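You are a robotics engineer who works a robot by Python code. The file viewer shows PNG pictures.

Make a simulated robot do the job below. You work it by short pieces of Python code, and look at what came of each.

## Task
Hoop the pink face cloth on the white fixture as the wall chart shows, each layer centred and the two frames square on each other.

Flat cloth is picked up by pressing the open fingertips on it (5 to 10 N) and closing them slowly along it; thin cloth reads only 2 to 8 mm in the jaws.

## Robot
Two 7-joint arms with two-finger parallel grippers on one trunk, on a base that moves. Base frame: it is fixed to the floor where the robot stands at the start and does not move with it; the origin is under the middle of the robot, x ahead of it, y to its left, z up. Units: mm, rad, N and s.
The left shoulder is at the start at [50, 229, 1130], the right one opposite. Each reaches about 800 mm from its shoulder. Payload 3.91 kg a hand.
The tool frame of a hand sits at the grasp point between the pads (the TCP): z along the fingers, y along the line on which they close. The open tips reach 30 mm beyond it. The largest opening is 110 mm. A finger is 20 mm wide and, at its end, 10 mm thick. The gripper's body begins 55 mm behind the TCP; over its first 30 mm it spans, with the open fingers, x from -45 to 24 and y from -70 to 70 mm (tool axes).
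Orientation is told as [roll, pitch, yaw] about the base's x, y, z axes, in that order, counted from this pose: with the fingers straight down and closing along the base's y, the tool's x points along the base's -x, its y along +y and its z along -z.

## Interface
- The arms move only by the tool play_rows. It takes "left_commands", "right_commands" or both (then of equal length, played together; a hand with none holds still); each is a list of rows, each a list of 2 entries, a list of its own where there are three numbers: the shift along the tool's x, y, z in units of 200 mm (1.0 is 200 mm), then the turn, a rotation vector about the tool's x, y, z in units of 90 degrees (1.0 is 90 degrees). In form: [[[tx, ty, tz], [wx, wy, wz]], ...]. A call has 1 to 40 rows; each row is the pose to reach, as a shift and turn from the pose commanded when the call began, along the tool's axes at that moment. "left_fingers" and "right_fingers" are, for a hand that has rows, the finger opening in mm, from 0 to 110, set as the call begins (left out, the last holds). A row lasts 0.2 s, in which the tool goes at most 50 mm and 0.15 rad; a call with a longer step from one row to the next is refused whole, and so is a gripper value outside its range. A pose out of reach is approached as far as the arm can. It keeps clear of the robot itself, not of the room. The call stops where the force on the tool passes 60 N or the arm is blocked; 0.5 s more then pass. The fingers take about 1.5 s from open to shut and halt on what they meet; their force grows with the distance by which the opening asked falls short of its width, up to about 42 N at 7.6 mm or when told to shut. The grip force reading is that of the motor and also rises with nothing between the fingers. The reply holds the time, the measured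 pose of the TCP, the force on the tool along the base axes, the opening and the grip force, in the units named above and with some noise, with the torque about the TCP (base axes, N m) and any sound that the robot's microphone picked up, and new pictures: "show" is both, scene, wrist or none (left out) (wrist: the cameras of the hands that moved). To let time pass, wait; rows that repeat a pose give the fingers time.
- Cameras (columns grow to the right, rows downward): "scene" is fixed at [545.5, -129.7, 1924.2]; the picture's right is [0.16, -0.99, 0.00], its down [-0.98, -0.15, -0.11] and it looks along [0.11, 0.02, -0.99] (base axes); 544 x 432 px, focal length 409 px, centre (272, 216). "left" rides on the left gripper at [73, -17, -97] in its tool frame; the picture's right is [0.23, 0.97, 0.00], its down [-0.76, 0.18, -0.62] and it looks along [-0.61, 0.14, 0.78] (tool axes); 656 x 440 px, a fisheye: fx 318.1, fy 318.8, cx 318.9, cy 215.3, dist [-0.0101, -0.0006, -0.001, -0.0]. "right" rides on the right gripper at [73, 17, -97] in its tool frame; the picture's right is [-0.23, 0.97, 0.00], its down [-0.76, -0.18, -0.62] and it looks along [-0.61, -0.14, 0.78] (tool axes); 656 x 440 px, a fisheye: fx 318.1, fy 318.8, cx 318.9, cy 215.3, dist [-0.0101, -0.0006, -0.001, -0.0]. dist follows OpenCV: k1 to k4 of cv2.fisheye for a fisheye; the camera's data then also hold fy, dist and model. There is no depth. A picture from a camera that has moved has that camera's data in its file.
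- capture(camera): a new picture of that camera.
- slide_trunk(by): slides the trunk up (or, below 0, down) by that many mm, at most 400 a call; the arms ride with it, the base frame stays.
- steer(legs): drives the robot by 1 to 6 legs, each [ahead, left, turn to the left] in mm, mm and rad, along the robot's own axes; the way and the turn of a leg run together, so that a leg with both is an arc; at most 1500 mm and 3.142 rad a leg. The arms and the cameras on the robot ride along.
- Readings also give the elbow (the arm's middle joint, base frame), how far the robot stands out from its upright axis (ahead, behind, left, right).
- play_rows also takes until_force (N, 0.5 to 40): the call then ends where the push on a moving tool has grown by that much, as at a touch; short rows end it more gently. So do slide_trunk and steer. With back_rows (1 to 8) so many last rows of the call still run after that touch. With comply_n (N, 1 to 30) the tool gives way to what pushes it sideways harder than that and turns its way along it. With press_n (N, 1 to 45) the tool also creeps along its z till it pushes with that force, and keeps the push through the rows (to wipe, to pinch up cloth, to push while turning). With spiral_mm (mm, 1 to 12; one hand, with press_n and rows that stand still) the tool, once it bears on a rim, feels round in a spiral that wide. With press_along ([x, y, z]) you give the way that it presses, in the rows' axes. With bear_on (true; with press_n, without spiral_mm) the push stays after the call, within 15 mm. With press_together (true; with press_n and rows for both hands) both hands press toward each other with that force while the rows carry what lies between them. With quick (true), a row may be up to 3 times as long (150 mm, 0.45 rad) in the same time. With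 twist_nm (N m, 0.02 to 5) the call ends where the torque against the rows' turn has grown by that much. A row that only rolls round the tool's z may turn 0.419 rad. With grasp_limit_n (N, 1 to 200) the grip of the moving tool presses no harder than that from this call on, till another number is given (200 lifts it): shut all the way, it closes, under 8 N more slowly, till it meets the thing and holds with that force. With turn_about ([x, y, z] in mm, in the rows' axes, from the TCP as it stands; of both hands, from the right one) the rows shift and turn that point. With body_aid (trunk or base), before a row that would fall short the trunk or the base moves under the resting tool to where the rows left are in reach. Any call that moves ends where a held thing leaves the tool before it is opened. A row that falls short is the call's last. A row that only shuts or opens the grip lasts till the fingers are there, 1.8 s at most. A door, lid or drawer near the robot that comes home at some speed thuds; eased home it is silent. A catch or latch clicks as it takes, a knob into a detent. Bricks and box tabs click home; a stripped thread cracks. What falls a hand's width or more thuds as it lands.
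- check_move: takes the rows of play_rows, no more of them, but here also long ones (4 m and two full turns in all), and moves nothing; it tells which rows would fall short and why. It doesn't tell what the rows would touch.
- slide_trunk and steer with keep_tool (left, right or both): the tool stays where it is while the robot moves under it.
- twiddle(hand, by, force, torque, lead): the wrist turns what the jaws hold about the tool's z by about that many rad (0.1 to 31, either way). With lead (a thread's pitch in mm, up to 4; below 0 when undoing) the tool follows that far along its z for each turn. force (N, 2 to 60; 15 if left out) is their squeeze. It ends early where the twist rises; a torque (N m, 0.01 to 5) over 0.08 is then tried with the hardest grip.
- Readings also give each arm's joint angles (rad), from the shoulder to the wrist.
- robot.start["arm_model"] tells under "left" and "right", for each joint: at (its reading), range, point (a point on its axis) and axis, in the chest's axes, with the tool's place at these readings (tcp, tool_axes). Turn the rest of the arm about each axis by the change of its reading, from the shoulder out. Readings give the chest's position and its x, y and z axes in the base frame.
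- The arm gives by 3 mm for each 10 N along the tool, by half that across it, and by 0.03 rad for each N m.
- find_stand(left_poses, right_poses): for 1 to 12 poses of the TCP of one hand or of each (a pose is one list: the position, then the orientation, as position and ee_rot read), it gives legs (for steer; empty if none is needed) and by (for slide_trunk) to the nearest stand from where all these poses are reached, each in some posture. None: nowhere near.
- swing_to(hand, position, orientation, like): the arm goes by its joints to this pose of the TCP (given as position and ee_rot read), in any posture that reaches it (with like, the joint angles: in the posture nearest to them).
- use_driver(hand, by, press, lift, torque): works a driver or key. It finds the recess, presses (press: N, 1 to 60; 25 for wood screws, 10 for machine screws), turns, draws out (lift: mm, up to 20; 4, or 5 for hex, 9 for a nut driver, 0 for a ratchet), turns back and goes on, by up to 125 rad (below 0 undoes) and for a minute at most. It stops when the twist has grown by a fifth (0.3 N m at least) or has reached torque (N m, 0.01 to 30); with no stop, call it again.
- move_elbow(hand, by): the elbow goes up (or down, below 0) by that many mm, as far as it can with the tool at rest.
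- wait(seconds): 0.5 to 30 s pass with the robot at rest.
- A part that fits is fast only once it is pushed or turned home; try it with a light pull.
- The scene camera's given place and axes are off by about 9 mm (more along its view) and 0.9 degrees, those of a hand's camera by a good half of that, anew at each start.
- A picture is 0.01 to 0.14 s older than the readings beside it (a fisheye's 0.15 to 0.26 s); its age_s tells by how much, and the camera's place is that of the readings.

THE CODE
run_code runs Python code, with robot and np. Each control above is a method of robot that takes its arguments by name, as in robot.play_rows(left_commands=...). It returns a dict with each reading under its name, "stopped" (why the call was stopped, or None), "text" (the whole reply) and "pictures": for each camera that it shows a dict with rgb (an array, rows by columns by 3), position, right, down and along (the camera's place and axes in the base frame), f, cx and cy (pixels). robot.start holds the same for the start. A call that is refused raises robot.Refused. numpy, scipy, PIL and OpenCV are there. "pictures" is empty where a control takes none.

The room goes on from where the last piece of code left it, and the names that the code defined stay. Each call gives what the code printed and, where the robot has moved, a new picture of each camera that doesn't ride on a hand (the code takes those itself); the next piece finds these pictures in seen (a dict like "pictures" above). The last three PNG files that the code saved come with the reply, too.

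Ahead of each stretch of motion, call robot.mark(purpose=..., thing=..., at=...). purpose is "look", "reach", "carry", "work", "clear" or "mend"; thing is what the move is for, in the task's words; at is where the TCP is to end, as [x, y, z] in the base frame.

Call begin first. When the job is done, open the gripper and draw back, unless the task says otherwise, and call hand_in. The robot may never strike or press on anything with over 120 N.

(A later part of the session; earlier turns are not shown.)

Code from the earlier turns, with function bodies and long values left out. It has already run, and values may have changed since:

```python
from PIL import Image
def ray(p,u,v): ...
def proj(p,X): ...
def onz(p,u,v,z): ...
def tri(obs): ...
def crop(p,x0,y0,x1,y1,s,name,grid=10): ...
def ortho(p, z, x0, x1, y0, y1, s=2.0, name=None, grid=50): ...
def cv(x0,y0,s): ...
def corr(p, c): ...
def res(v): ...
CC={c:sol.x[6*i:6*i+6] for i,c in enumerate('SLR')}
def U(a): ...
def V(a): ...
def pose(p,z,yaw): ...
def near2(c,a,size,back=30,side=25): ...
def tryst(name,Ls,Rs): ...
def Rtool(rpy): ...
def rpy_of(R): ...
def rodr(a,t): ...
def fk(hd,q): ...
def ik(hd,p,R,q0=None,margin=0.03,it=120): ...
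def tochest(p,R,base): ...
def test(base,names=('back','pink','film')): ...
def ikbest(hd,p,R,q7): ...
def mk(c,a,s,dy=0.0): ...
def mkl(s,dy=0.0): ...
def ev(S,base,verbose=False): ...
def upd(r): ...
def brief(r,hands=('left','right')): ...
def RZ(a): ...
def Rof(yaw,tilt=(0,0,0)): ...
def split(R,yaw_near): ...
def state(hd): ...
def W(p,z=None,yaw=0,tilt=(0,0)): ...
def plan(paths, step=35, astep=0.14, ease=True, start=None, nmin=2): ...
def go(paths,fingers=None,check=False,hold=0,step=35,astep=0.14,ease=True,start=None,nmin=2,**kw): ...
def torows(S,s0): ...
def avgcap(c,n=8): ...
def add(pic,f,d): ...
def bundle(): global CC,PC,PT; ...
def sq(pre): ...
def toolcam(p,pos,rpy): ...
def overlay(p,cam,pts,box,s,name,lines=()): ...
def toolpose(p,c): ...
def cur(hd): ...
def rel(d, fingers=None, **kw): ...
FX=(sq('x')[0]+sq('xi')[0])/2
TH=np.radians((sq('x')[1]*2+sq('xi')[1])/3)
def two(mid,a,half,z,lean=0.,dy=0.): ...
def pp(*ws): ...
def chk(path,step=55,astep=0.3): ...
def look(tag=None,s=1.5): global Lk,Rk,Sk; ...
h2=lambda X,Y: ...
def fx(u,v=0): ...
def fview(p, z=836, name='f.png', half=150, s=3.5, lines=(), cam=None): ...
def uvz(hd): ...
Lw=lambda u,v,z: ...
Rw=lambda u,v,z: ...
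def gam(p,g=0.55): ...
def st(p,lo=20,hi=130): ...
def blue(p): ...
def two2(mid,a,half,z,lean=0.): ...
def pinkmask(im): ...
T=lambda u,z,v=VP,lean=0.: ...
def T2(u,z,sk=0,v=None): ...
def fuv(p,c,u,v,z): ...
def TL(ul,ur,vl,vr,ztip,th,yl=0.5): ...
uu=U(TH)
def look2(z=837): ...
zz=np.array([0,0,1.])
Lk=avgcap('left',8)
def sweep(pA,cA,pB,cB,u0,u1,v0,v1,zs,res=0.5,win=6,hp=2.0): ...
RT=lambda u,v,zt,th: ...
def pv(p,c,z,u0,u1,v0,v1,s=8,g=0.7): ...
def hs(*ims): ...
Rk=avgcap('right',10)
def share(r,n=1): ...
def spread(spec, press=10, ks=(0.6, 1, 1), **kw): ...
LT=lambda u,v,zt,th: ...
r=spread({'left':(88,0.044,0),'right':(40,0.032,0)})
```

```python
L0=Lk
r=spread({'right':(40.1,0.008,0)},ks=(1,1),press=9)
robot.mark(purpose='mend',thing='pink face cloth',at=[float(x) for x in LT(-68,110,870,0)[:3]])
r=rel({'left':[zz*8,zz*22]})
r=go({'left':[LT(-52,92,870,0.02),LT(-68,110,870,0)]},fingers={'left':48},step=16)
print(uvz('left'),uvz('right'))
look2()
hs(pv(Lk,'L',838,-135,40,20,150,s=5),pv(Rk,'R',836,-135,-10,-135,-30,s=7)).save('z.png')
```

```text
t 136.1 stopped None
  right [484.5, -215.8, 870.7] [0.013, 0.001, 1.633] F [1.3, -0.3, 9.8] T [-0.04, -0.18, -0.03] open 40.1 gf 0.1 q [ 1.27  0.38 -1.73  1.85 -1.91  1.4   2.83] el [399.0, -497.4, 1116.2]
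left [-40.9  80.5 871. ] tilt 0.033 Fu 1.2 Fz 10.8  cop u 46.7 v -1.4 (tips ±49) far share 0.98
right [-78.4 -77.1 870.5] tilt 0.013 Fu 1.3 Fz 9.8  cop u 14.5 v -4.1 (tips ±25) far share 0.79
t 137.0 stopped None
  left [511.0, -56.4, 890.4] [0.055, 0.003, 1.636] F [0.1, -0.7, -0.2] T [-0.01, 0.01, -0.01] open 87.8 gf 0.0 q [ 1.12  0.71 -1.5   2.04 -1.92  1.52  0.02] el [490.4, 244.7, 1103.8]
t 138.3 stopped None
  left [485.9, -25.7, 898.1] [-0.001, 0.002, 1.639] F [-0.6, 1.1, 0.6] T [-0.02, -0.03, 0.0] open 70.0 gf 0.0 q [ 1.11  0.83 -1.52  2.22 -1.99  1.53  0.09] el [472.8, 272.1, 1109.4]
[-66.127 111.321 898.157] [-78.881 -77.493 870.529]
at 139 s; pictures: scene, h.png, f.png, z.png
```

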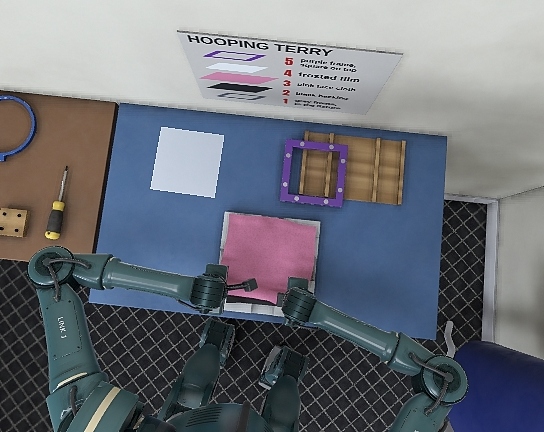

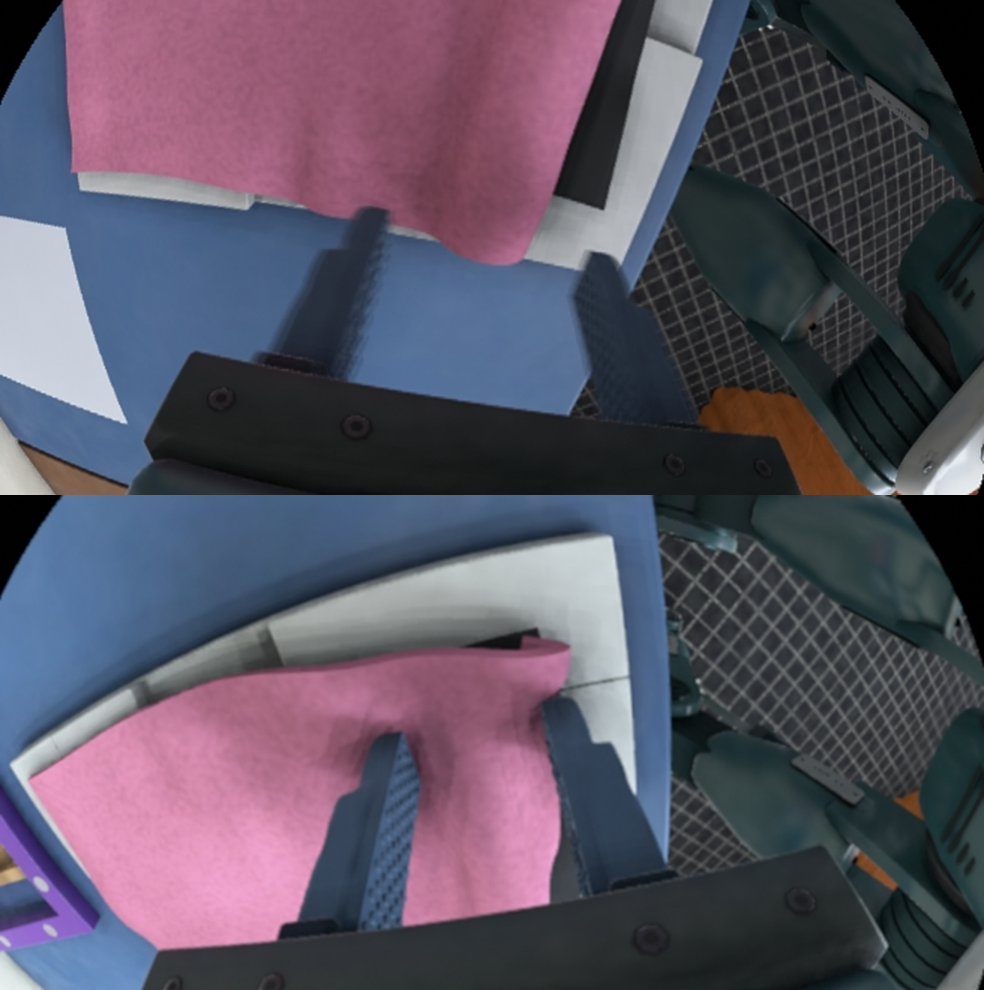

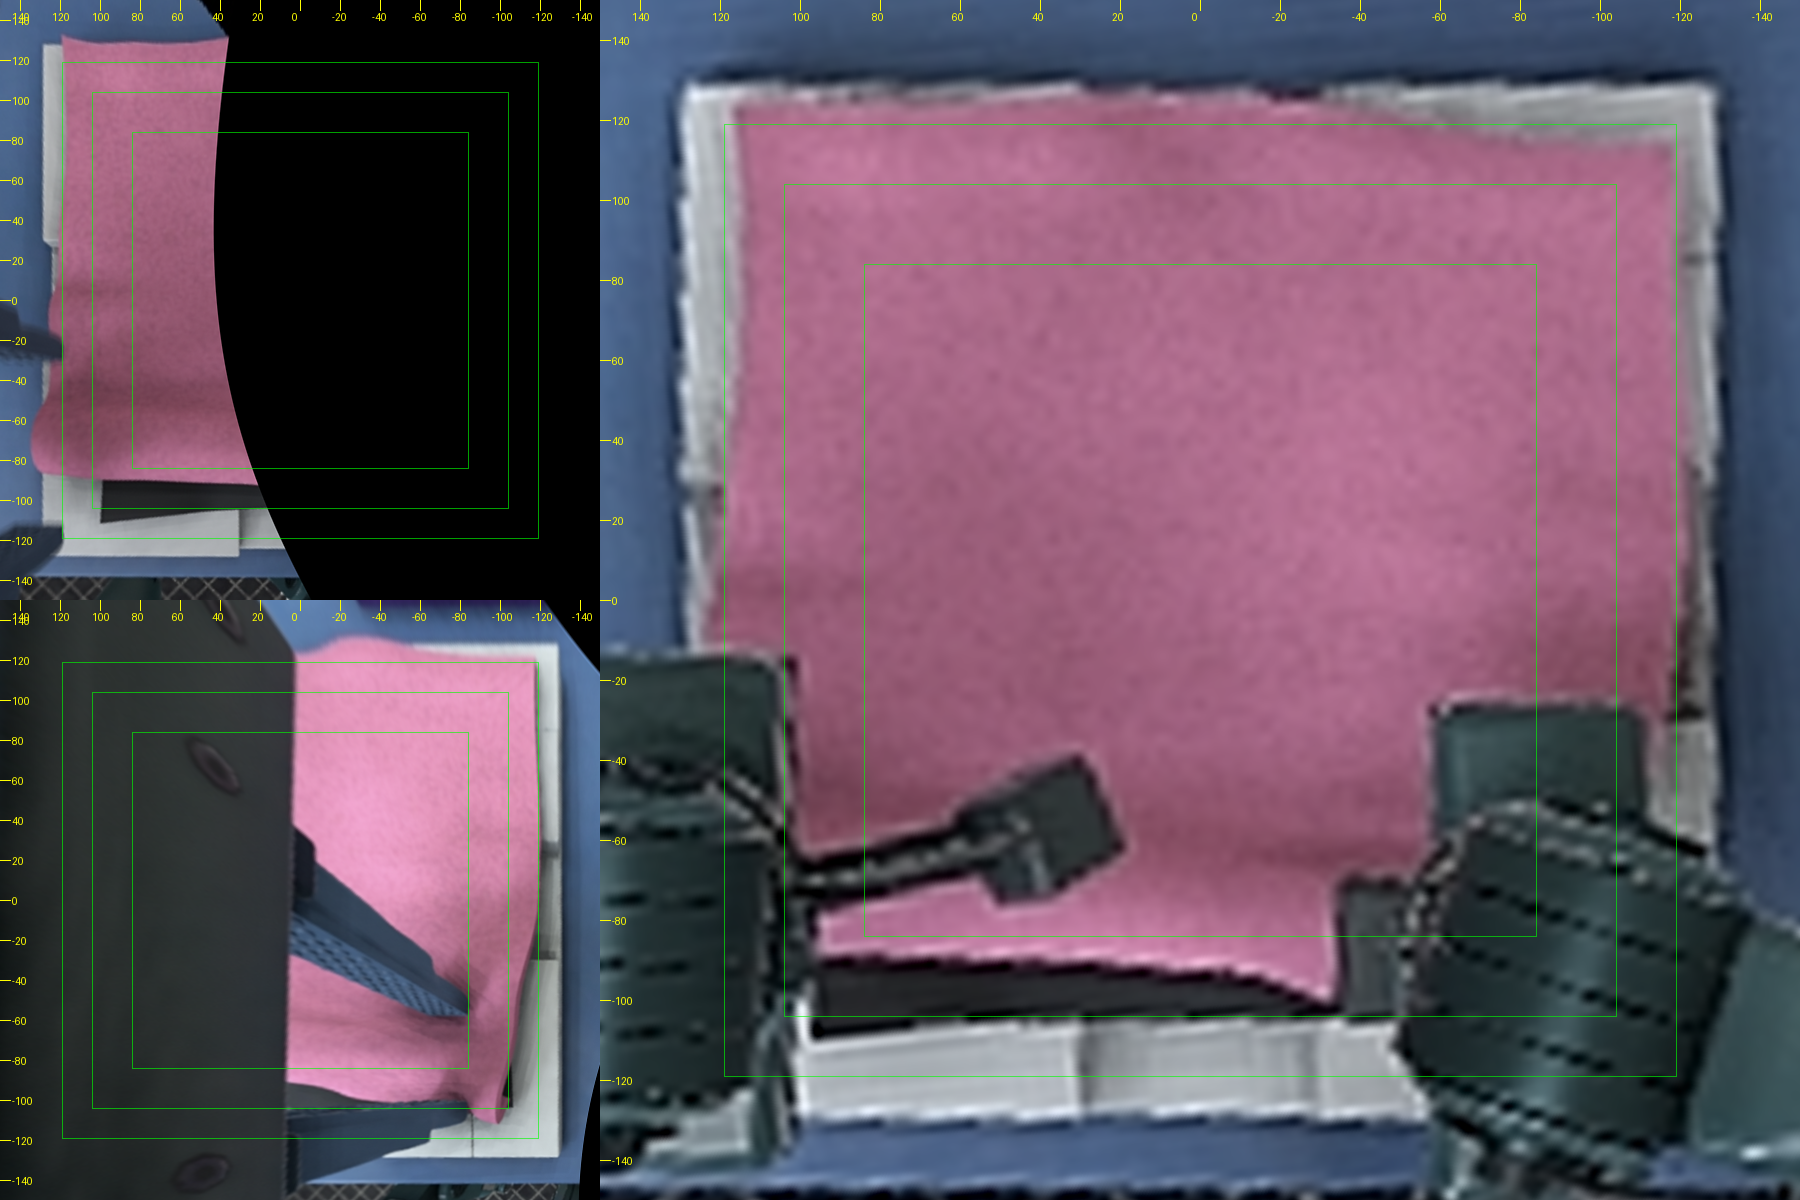

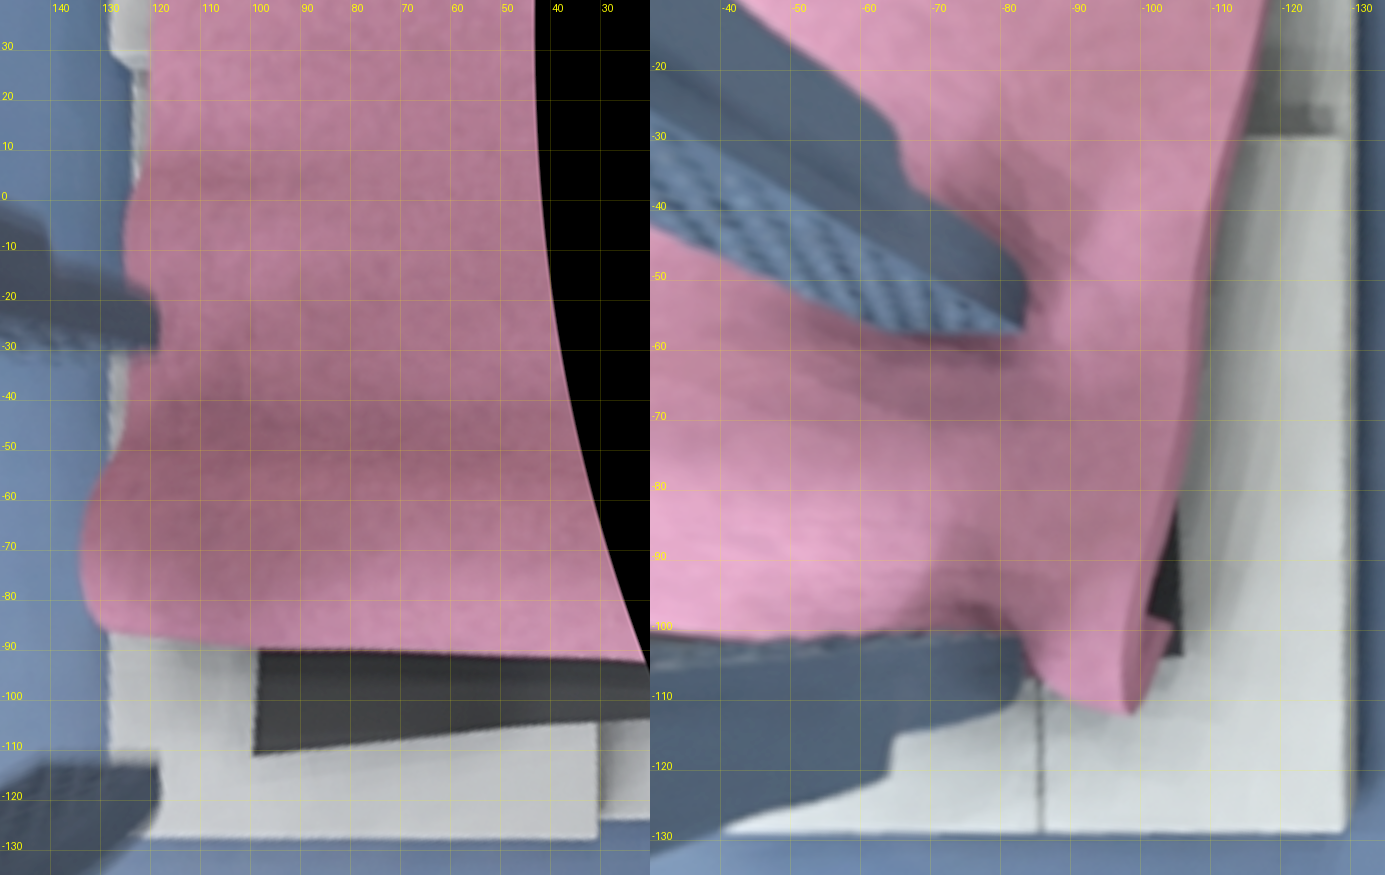

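```python
Lk=avgcap('left',8)
us,vs,Hm,Q=sweep(L0,'L',Lk,'L',-110,30,40,135,np.arange(825,875,1.0),win=8)
print('    v',' '.join('%4d'%v for v in vs[::16]))
for i in range(0,len(us),10):
    print('%5d'%us[i],' '.join(('%4d'%(Hm[i,j]-835) if Q[i,j]>0.4 else '   .') for j in range(0,len(vs),16)))
for p in (L0,Lk): print(RZ(-TH)@(np.array(p['position'])-FX)+[0,0,FX[2]])
Image.fromarray(Lk['rgb'][40:220,240:460]).resize((1100,900),Image.BICUBIC).save('z.png')
```

```text
v  135  127  119  111  103   95   87   79   71   63   55   47
   30    .    .    .    .    .    .   20    2    3    3    .    .
   25    .    .    .    .    .    .    .    2    3    .    .    .
   20    .    .    .    .    .    .    .    .    .    .    .    .
   15    4    .    .    .    .    .    .    .    .    .    .    .
   10    2   -5    .    .    .    .    .    .    .    .    2    .
    5   -4   -4    .    .    .    .    .    .    .    .    2    3
    0   -3   -2    .    .    .    .    .    .    .    .    .    .
   -5   -1   -1    .    .    .    .    .    .    .    .    .    .
  -10   -1    0    .    .    .    .    .    .    .    .   -1    .
  -15    0    1    3    .    .    .    .    .    .    .    .    .
  -20    .    2    .    .    .    .    .    .    .    .    .    .
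  -25    .    .   36    .    .    .    .    .    .    .    .    .
  -30    .    .    .    .    .    .    .    .    .    .    .    .
  -35    .    .    .    .   29    .    .    .    .    .    .    .
  -40    5    5    .    .    .    .    .    .    .    .    .    .
  -45    4    5    .    .    .    .    .    .    .    .    .    .
  -50    7    7    8    .    .    .    .    .    .    .    .    .
  -55   11    .    .    .    .    .    .    .    .    .    .    .
  -60   15   16   16   15   12   12    .    .    .    .    .    .
  -65   14   17   16   15   13   12   13    .   16    .    .    .
  -70    .   17   16   15   13   12   13   15    .    .    .    .
  -75    .   16   15   14   12   12    .    .    .    .    .    .
  -80    .   15   14    .   11   12    .    .    .    .    .    .
  -85   24   25    .    .    .    .    .    .    .    .    .    4
  -90    .    3    .    .    .    .    .   -8   -4   -2    1    3
  -95    2    3    4    .    .    .  -10   -9   -5   -2    1    3
 -100    2    2    3    .    .    .    .    7   -7   -4    0    0
 -105    1    2    .    .    .    .    .    6    5    4    0   -3
[-20.018   9.022 966.9  ]
[-50.025  38.668 995.5  ]
at 139 s; pictures: z.png
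```

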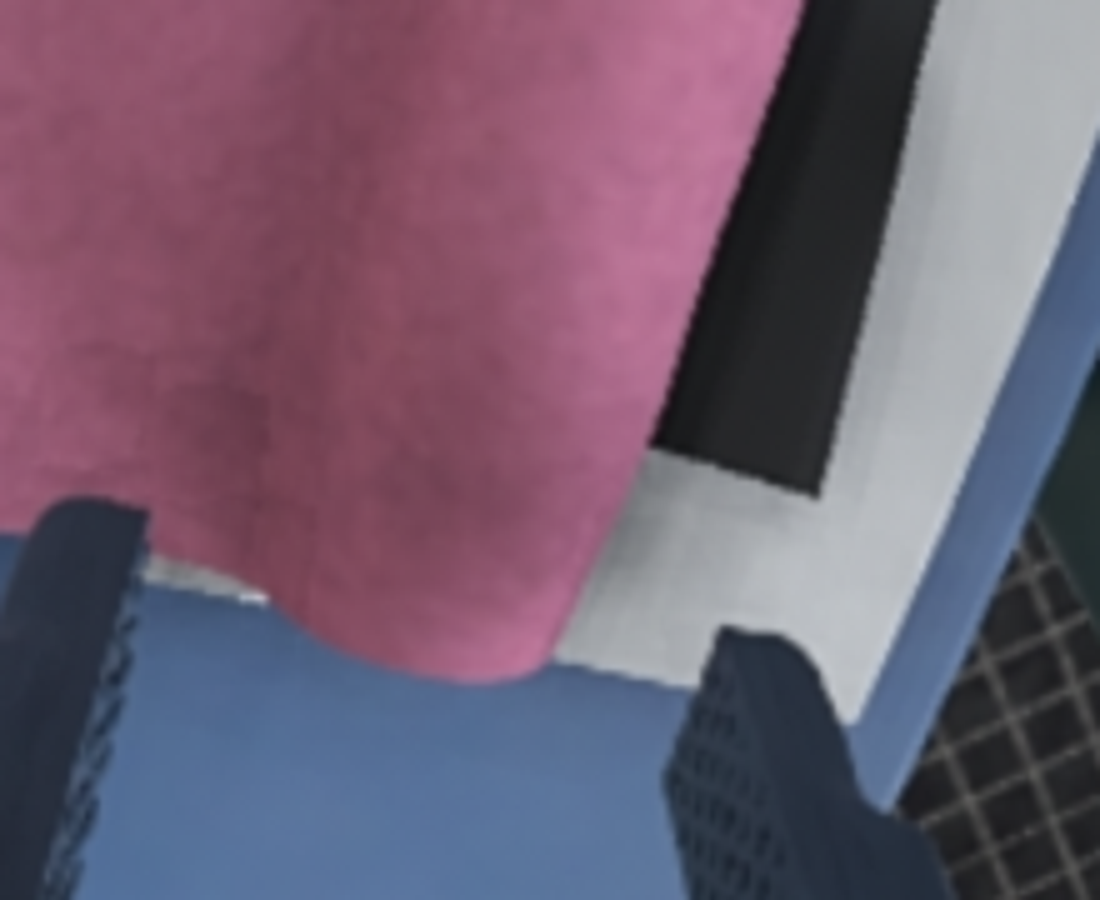

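```python
robot.mark(purpose='mend',thing='pink face cloth',at=[float(x) for x in LT(-53,114,841,0.06)[:3]])
r=go({'left':[LT(-54,114,858,0.06),LT(-53,114,844,0.06)]},fingers={'left':36},step=10,grasp_limit_n=12)
r=rel({'left':[-zz*2]*4},press_n=8)
share(r)
look2()
hs(pv(Lk,'L',838,-135,40,20,150,s=5),pv(Rk,'R',836,-135,-10,-135,-30,s=7)).save('z.png')
```

```text
t 140.7 stopped None
  left [499.1, -22.6, 876.0] [0.063, -0.001, 1.641] F [-0.4, -0.1, -0.2] T [-0.06, -0.02, 0.01] open 36.9 gf 0.1 q [ 1.08  0.82 -1.52  2.1  -1.95  1.47 -0.01] el [473.8, 274.8, 1103.4]
t 141.7 stopped None
  left [499.1, -24.3, 869.9] [0.057, -0.004, 1.64] F [-0.3, 1.4, 7.9] T [-0.01, -0.04, 0.0] open 34.1 gf 1.1 q [ 1.07  0.82 -1.53  2.09 -1.97  1.47 -0.01] el [469.7, 271.7, 1102.7]
  left_mean force [0.62, 0.71, 6.63]
  right_mean force [0.75, -0.33, 8.42]
left [-51.9 112.9 869.9] tilt 0.057 Fu 0.7 Fz 6.6  cop u 4.6 v -4.9 (tips ±22) far share 0.60
right [-78.9 -77.5 870.4] tilt 0.016 Fu 0.7 Fz 8.4  cop u 17.7 v -4.7 (tips ±25) far share 0.85
at 142 s; pictures: scene, h.png, f.png, z.png
```

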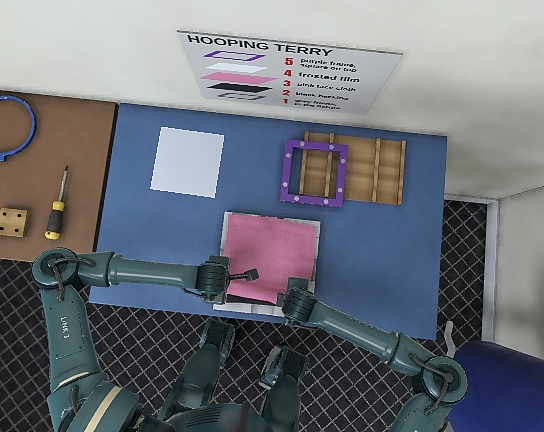

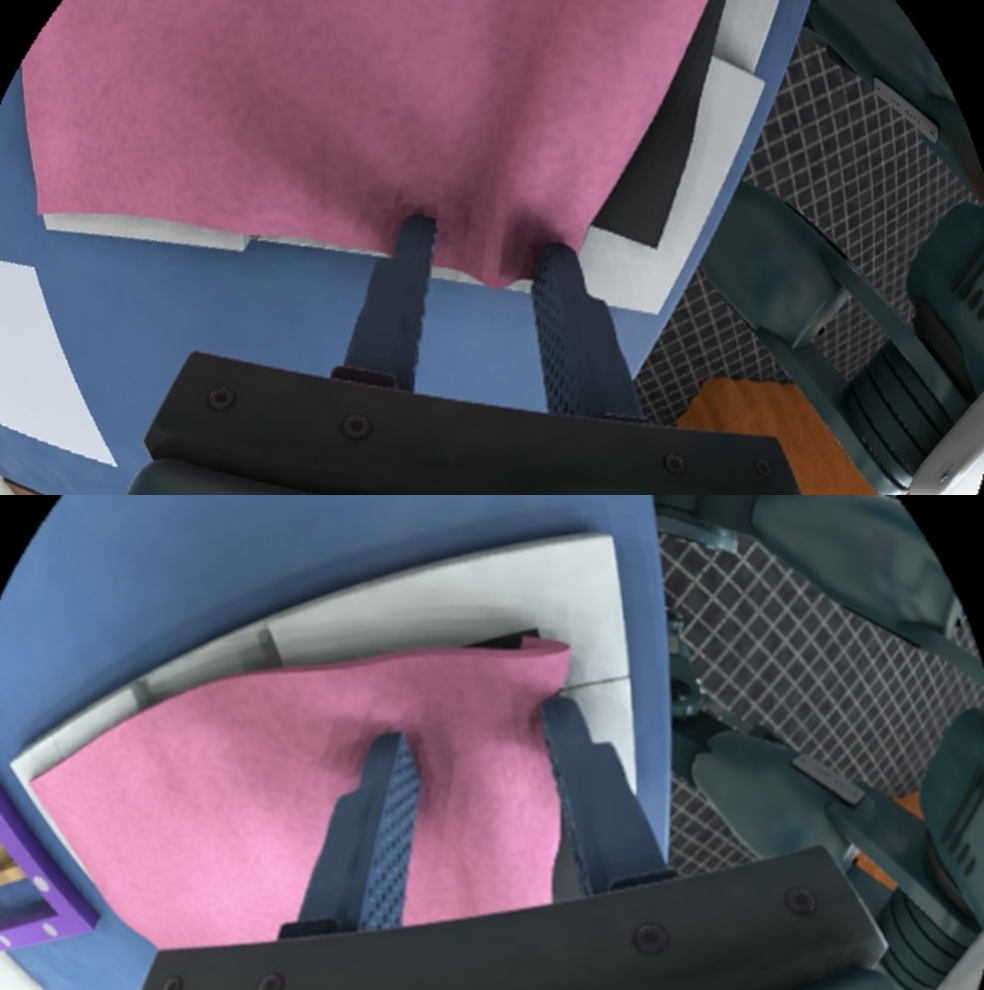

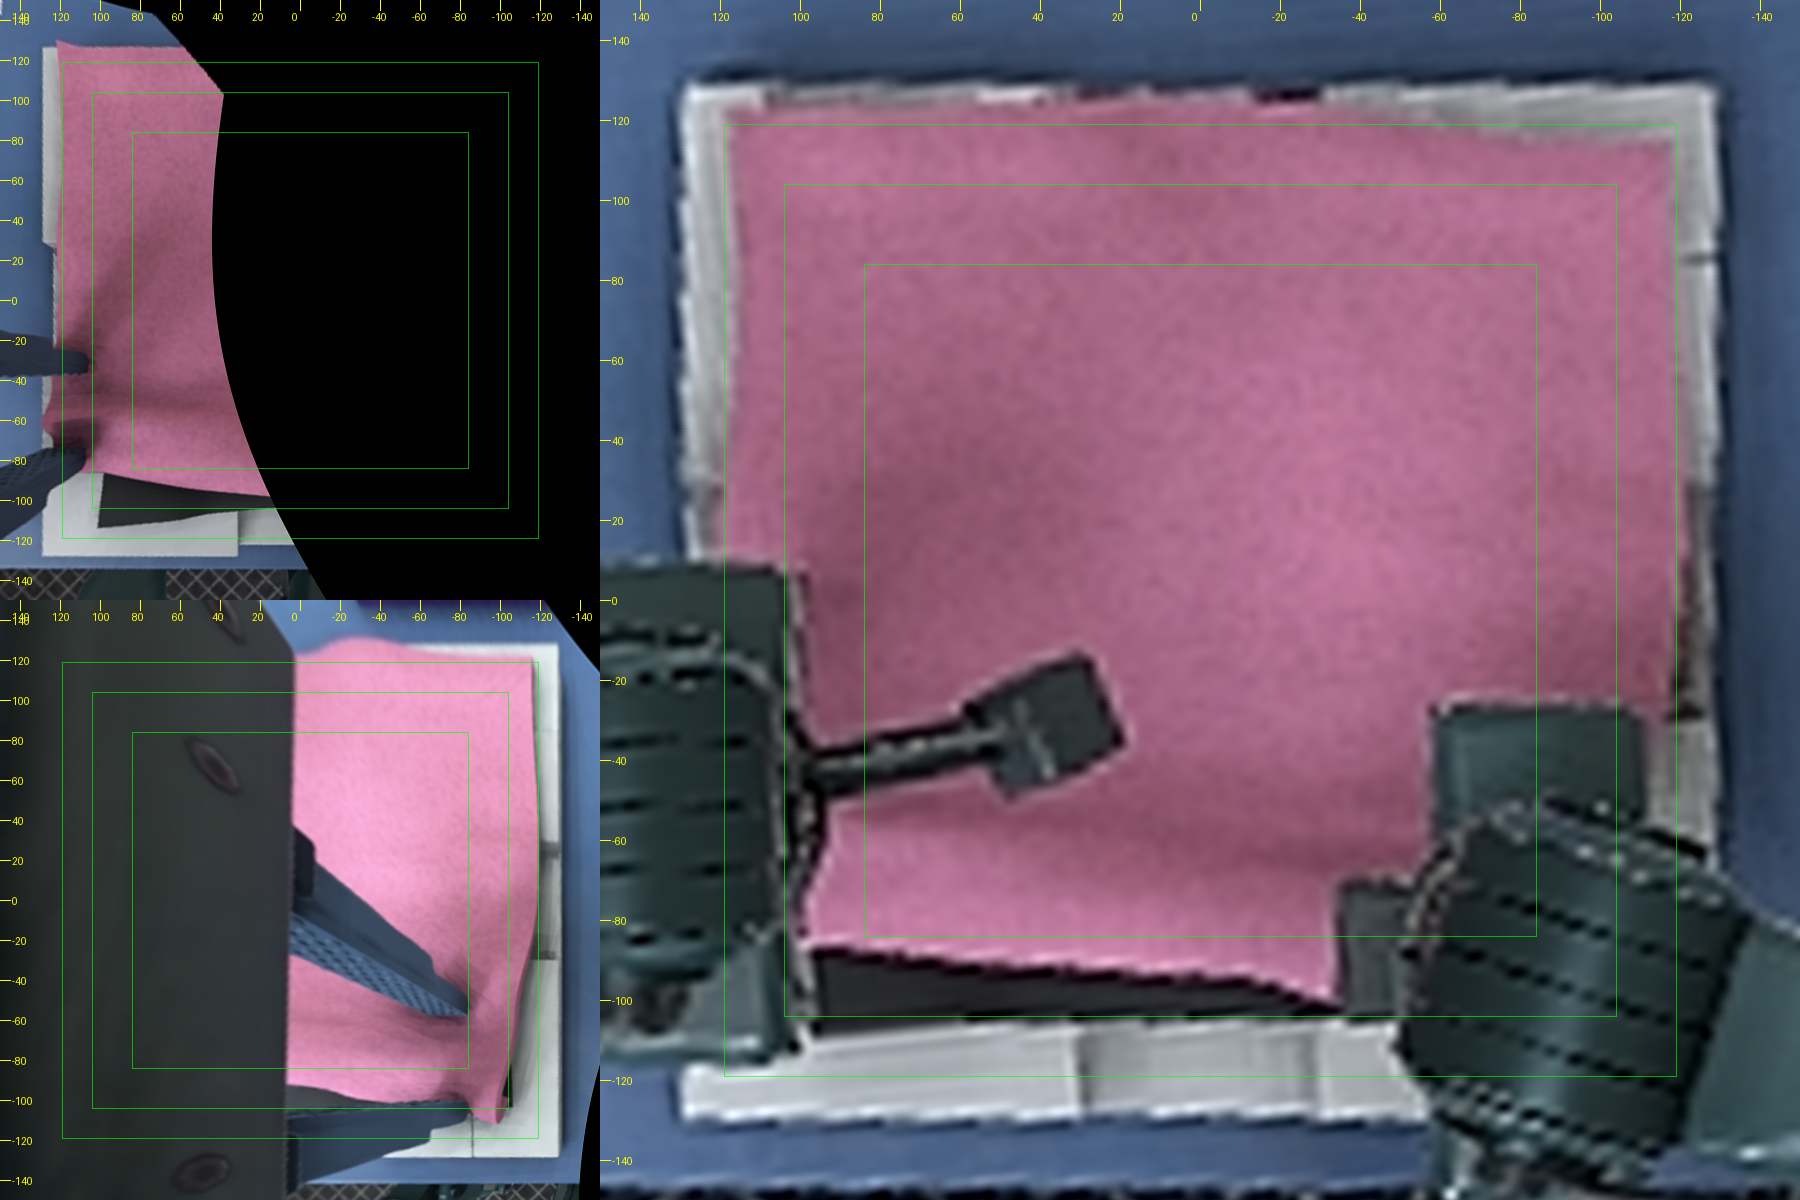

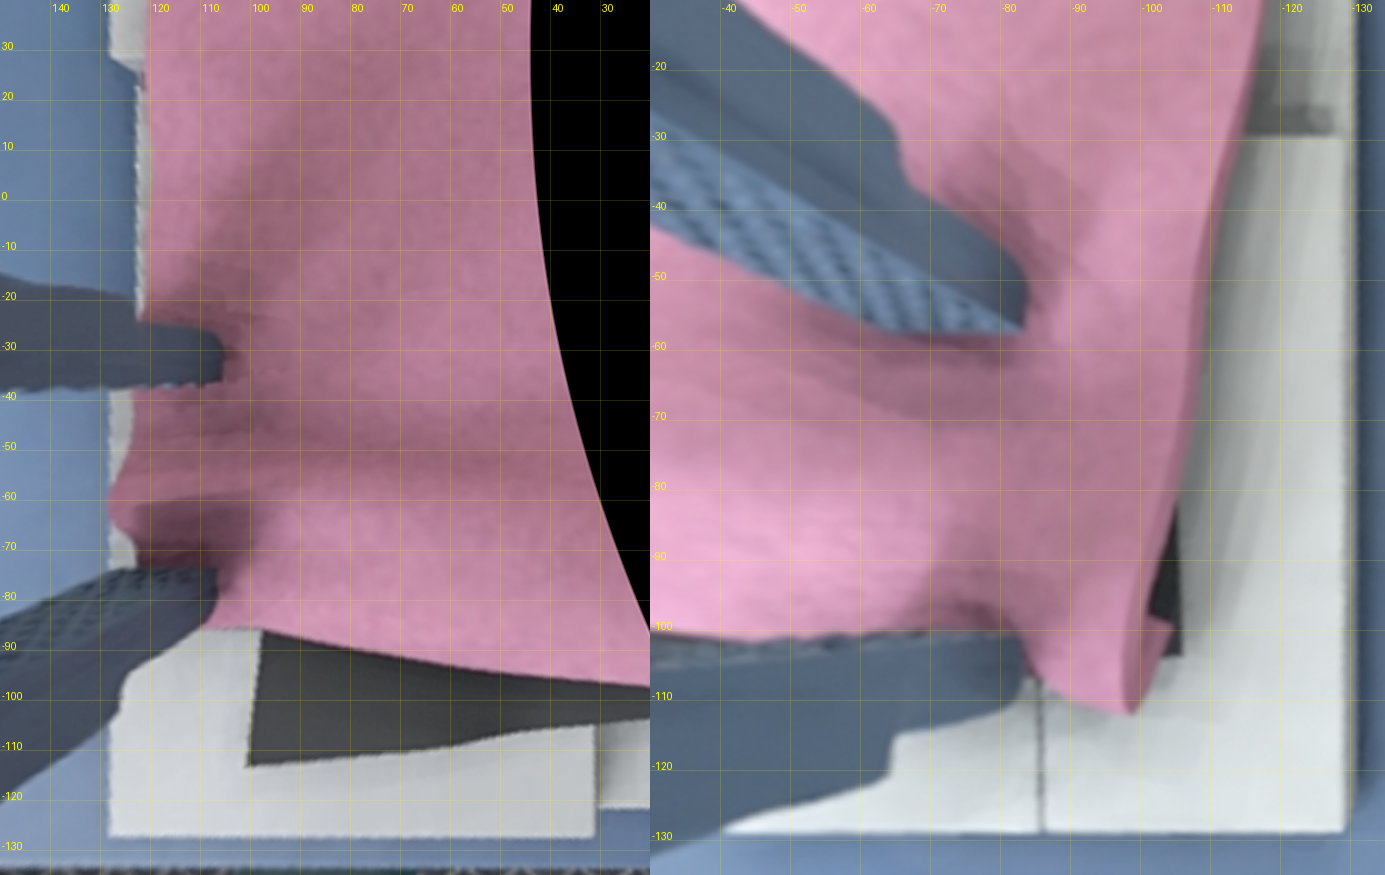

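```python
p0=robot.start['pictures']['scene']
ortho(corr(p0,CC['S']),825,380,960,-620,340,1.6,'o.png')
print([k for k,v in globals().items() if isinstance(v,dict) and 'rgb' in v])
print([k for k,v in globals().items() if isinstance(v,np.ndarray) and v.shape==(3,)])
```

```text
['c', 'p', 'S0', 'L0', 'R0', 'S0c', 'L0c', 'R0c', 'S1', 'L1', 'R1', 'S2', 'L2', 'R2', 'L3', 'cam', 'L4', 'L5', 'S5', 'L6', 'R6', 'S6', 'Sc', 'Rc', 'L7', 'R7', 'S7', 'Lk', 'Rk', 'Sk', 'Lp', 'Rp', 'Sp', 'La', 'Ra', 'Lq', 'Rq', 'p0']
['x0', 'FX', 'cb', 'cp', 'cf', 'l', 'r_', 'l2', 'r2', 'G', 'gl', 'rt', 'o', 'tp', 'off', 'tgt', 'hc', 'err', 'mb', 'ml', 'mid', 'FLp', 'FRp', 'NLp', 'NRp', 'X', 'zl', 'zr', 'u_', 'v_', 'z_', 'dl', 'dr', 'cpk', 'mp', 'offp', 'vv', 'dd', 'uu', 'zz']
at 142 s; pictures: o.png
```

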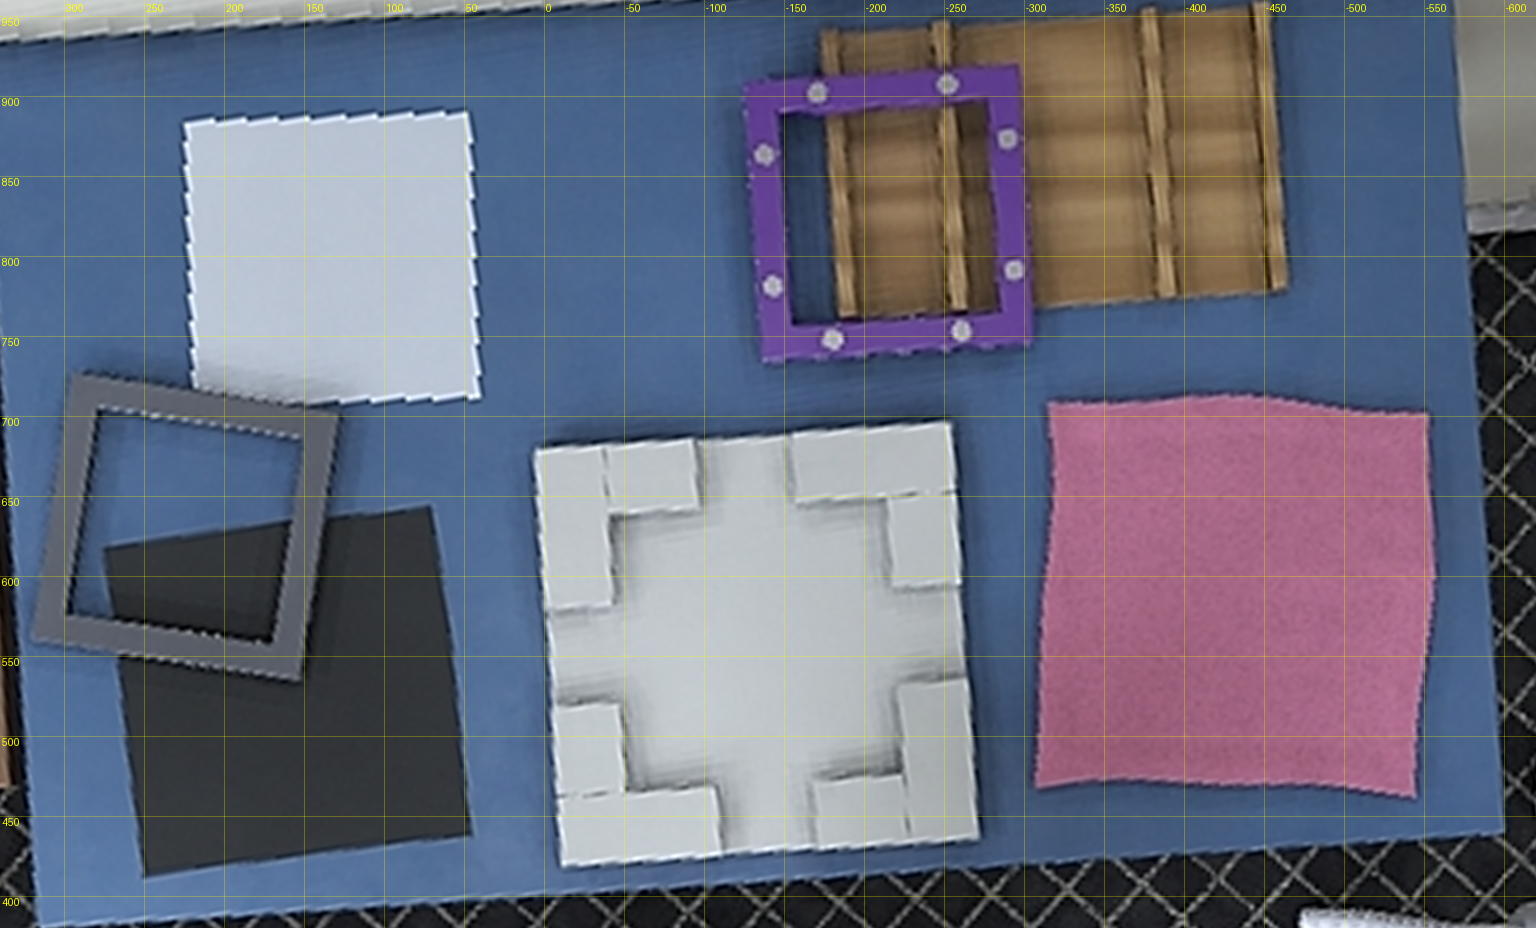

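```python
robot.mark(purpose='mend',thing='pink face cloth',at=[float(x) for x in LT(-67,113,843,0.0)[:3]])
r=go({'left':[LT(-54,113,850,0.04),LT(-60,113,858,0.02),LT(-68,113,855,0.0),LT(-68,113,843,0.0)]},fingers={'left':46},step=9)
print(uvz('left'))
look2()
hs(pv(Lk,'L',838,-135,40,20,150,s=5),pv(Rk,'R',836,-135,-10,-135,-30,s=7)).save('z.png')
```

```text
t 143.3 stopped None
  left [481.4, -23.7, 871.2] [0.0, 0.0, 1.63] F [-0.6, 0.3, 2.8] T [-0.02, 0.0, -0.01] open 46.3 gf 0.0 q [ 1.05  0.82 -1.55  2.18 -2.06  1.48  0.07] el [469.1, 273.9, 1096.1]
[-68.324 113.201 870.289]
at 143 s; pictures: scene, h.png, f.png, z.png
```

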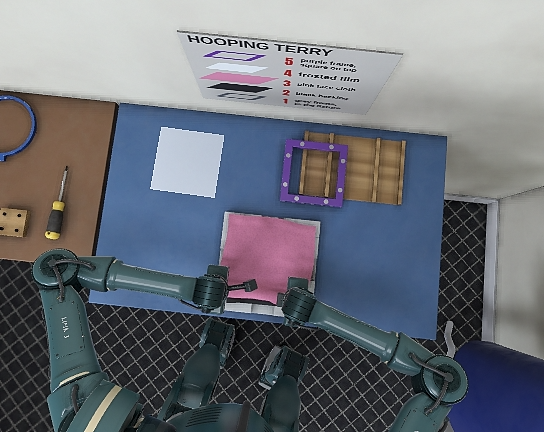

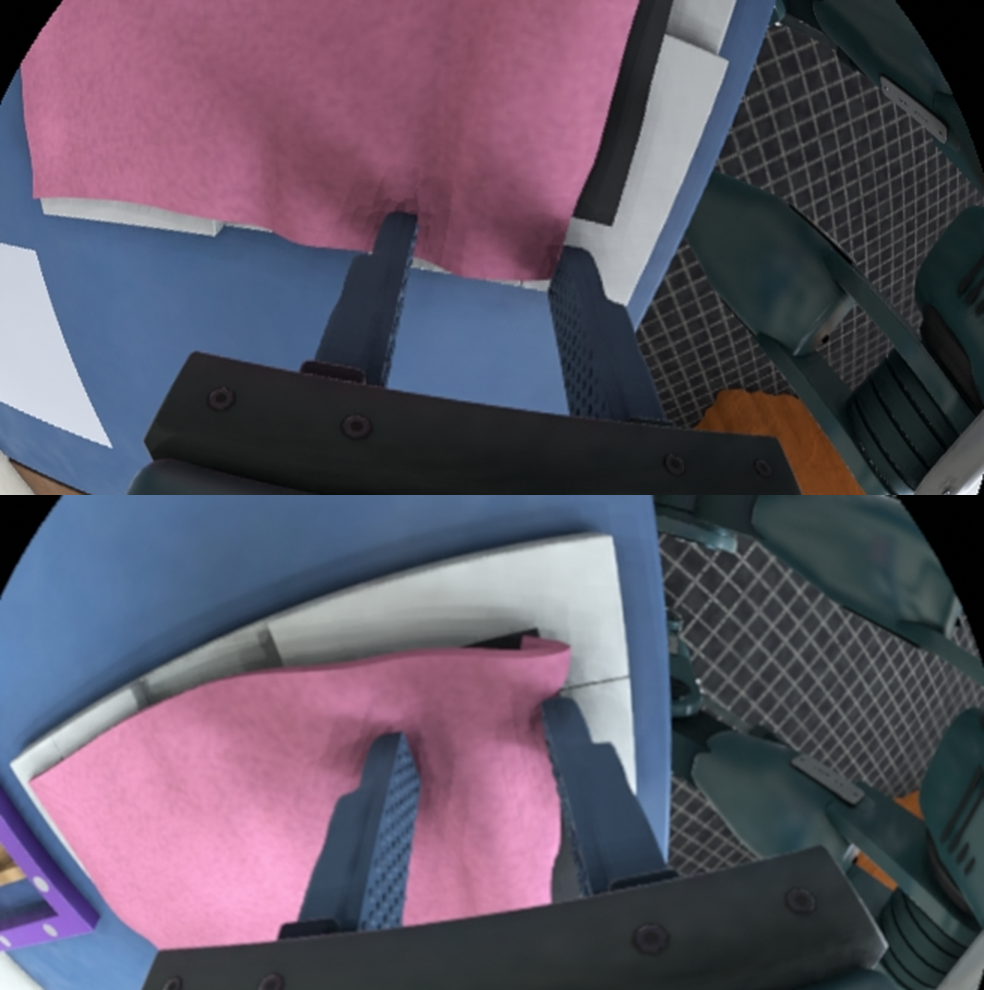

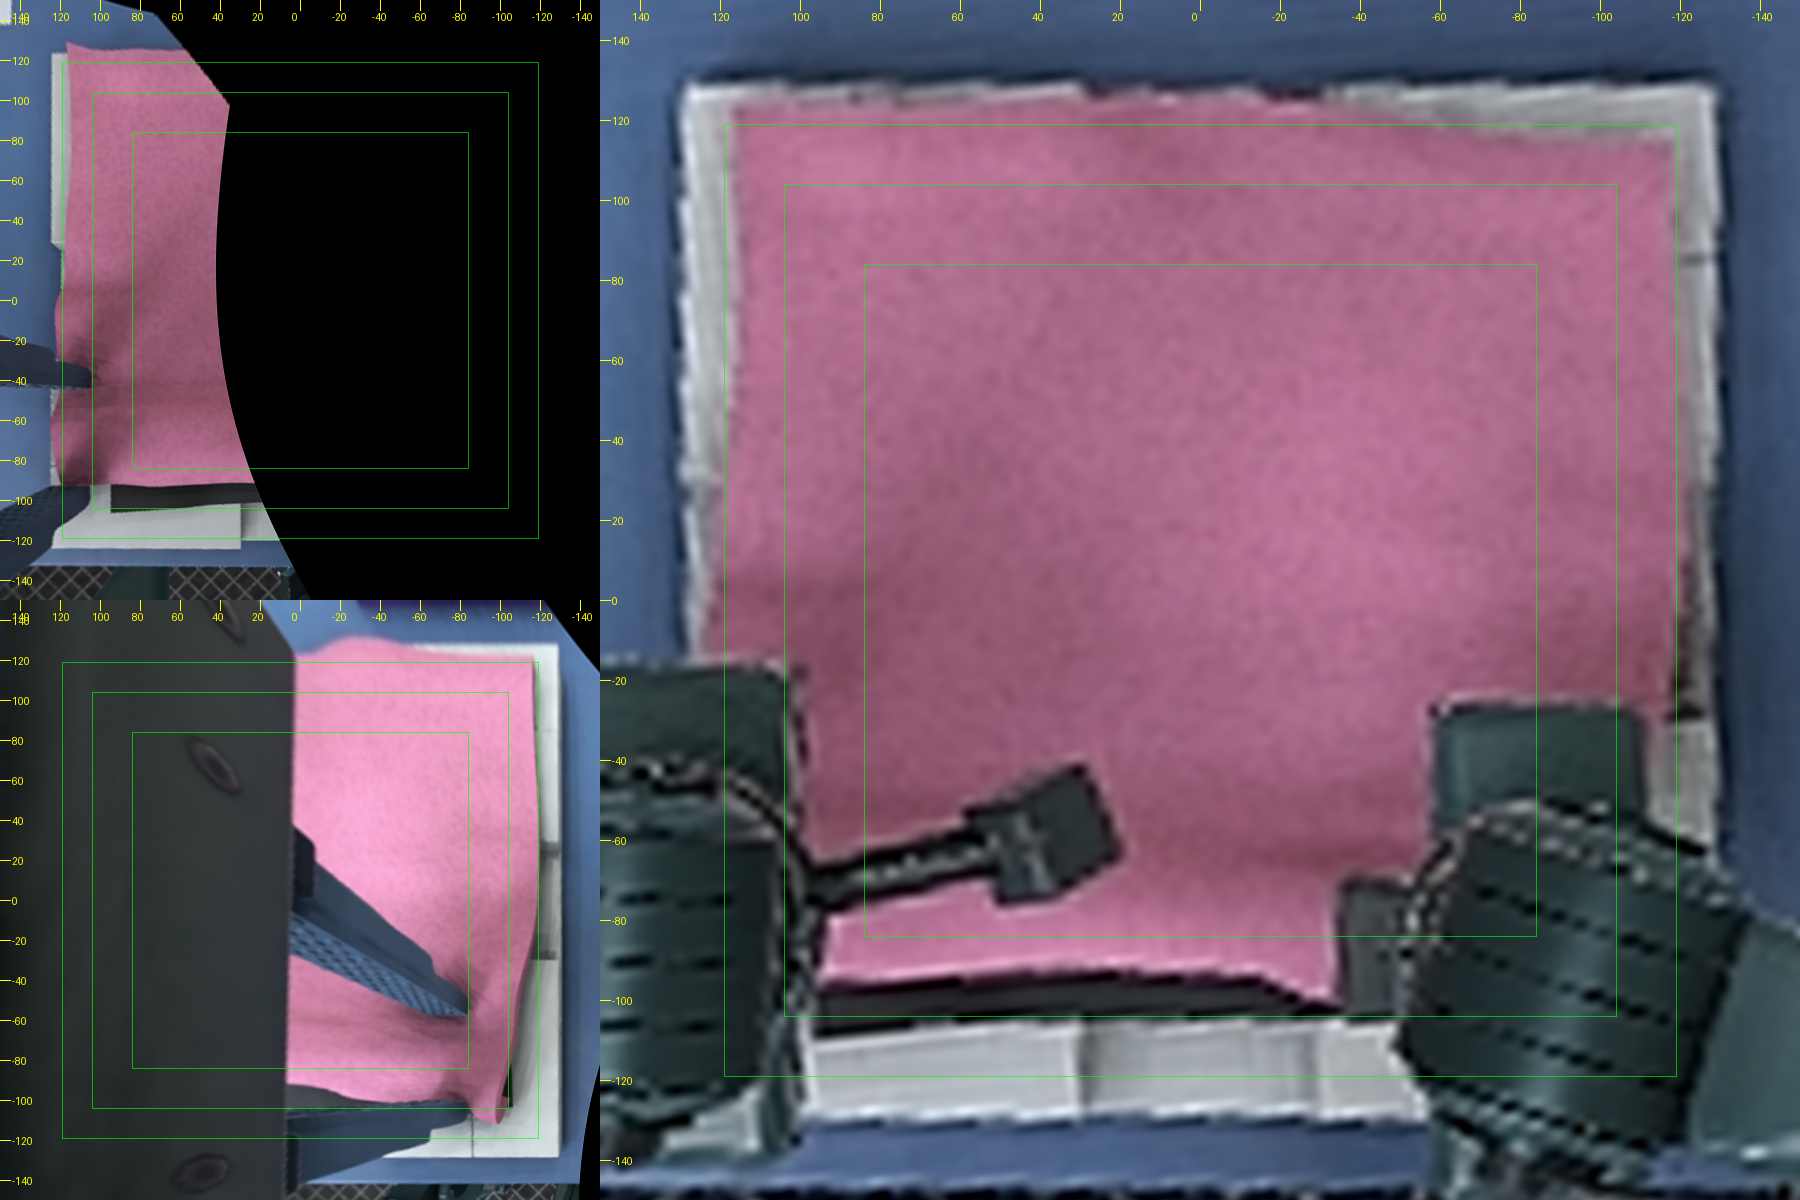

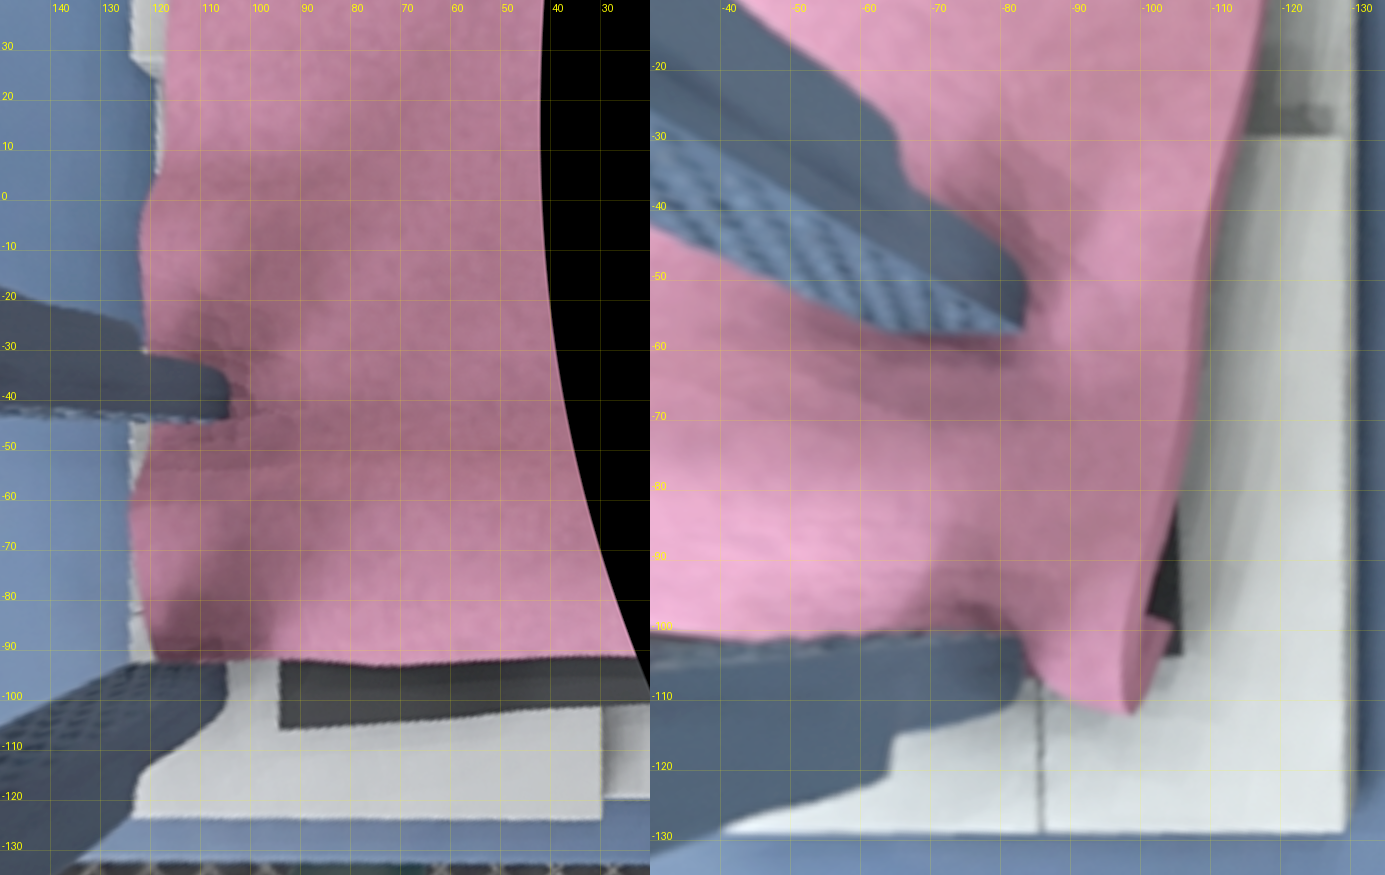

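```python
print(Lk['position'])
c=robot.capture(camera='left'); print({k:v for k,v in c.items() if k.startswith('left_') and 'joint' not in k}); print(c['pictures']['left']['position'], c['pictures']['left'].get('age_s'))
look2()
print(Lk['position'])
hs(pv(Lk,'L',838,-135,40,20,150,s=5),pv(Lk,'L',835,-135,40,20,150,s=5)).save('z.png')
```

```text
[504.5 -97.1 966.4]
{}
[504.5 -97.1 966.4] 0.24
[504.5 -97.1 966.4]
at 143 s; pictures: h.png, f.png, z.png
```

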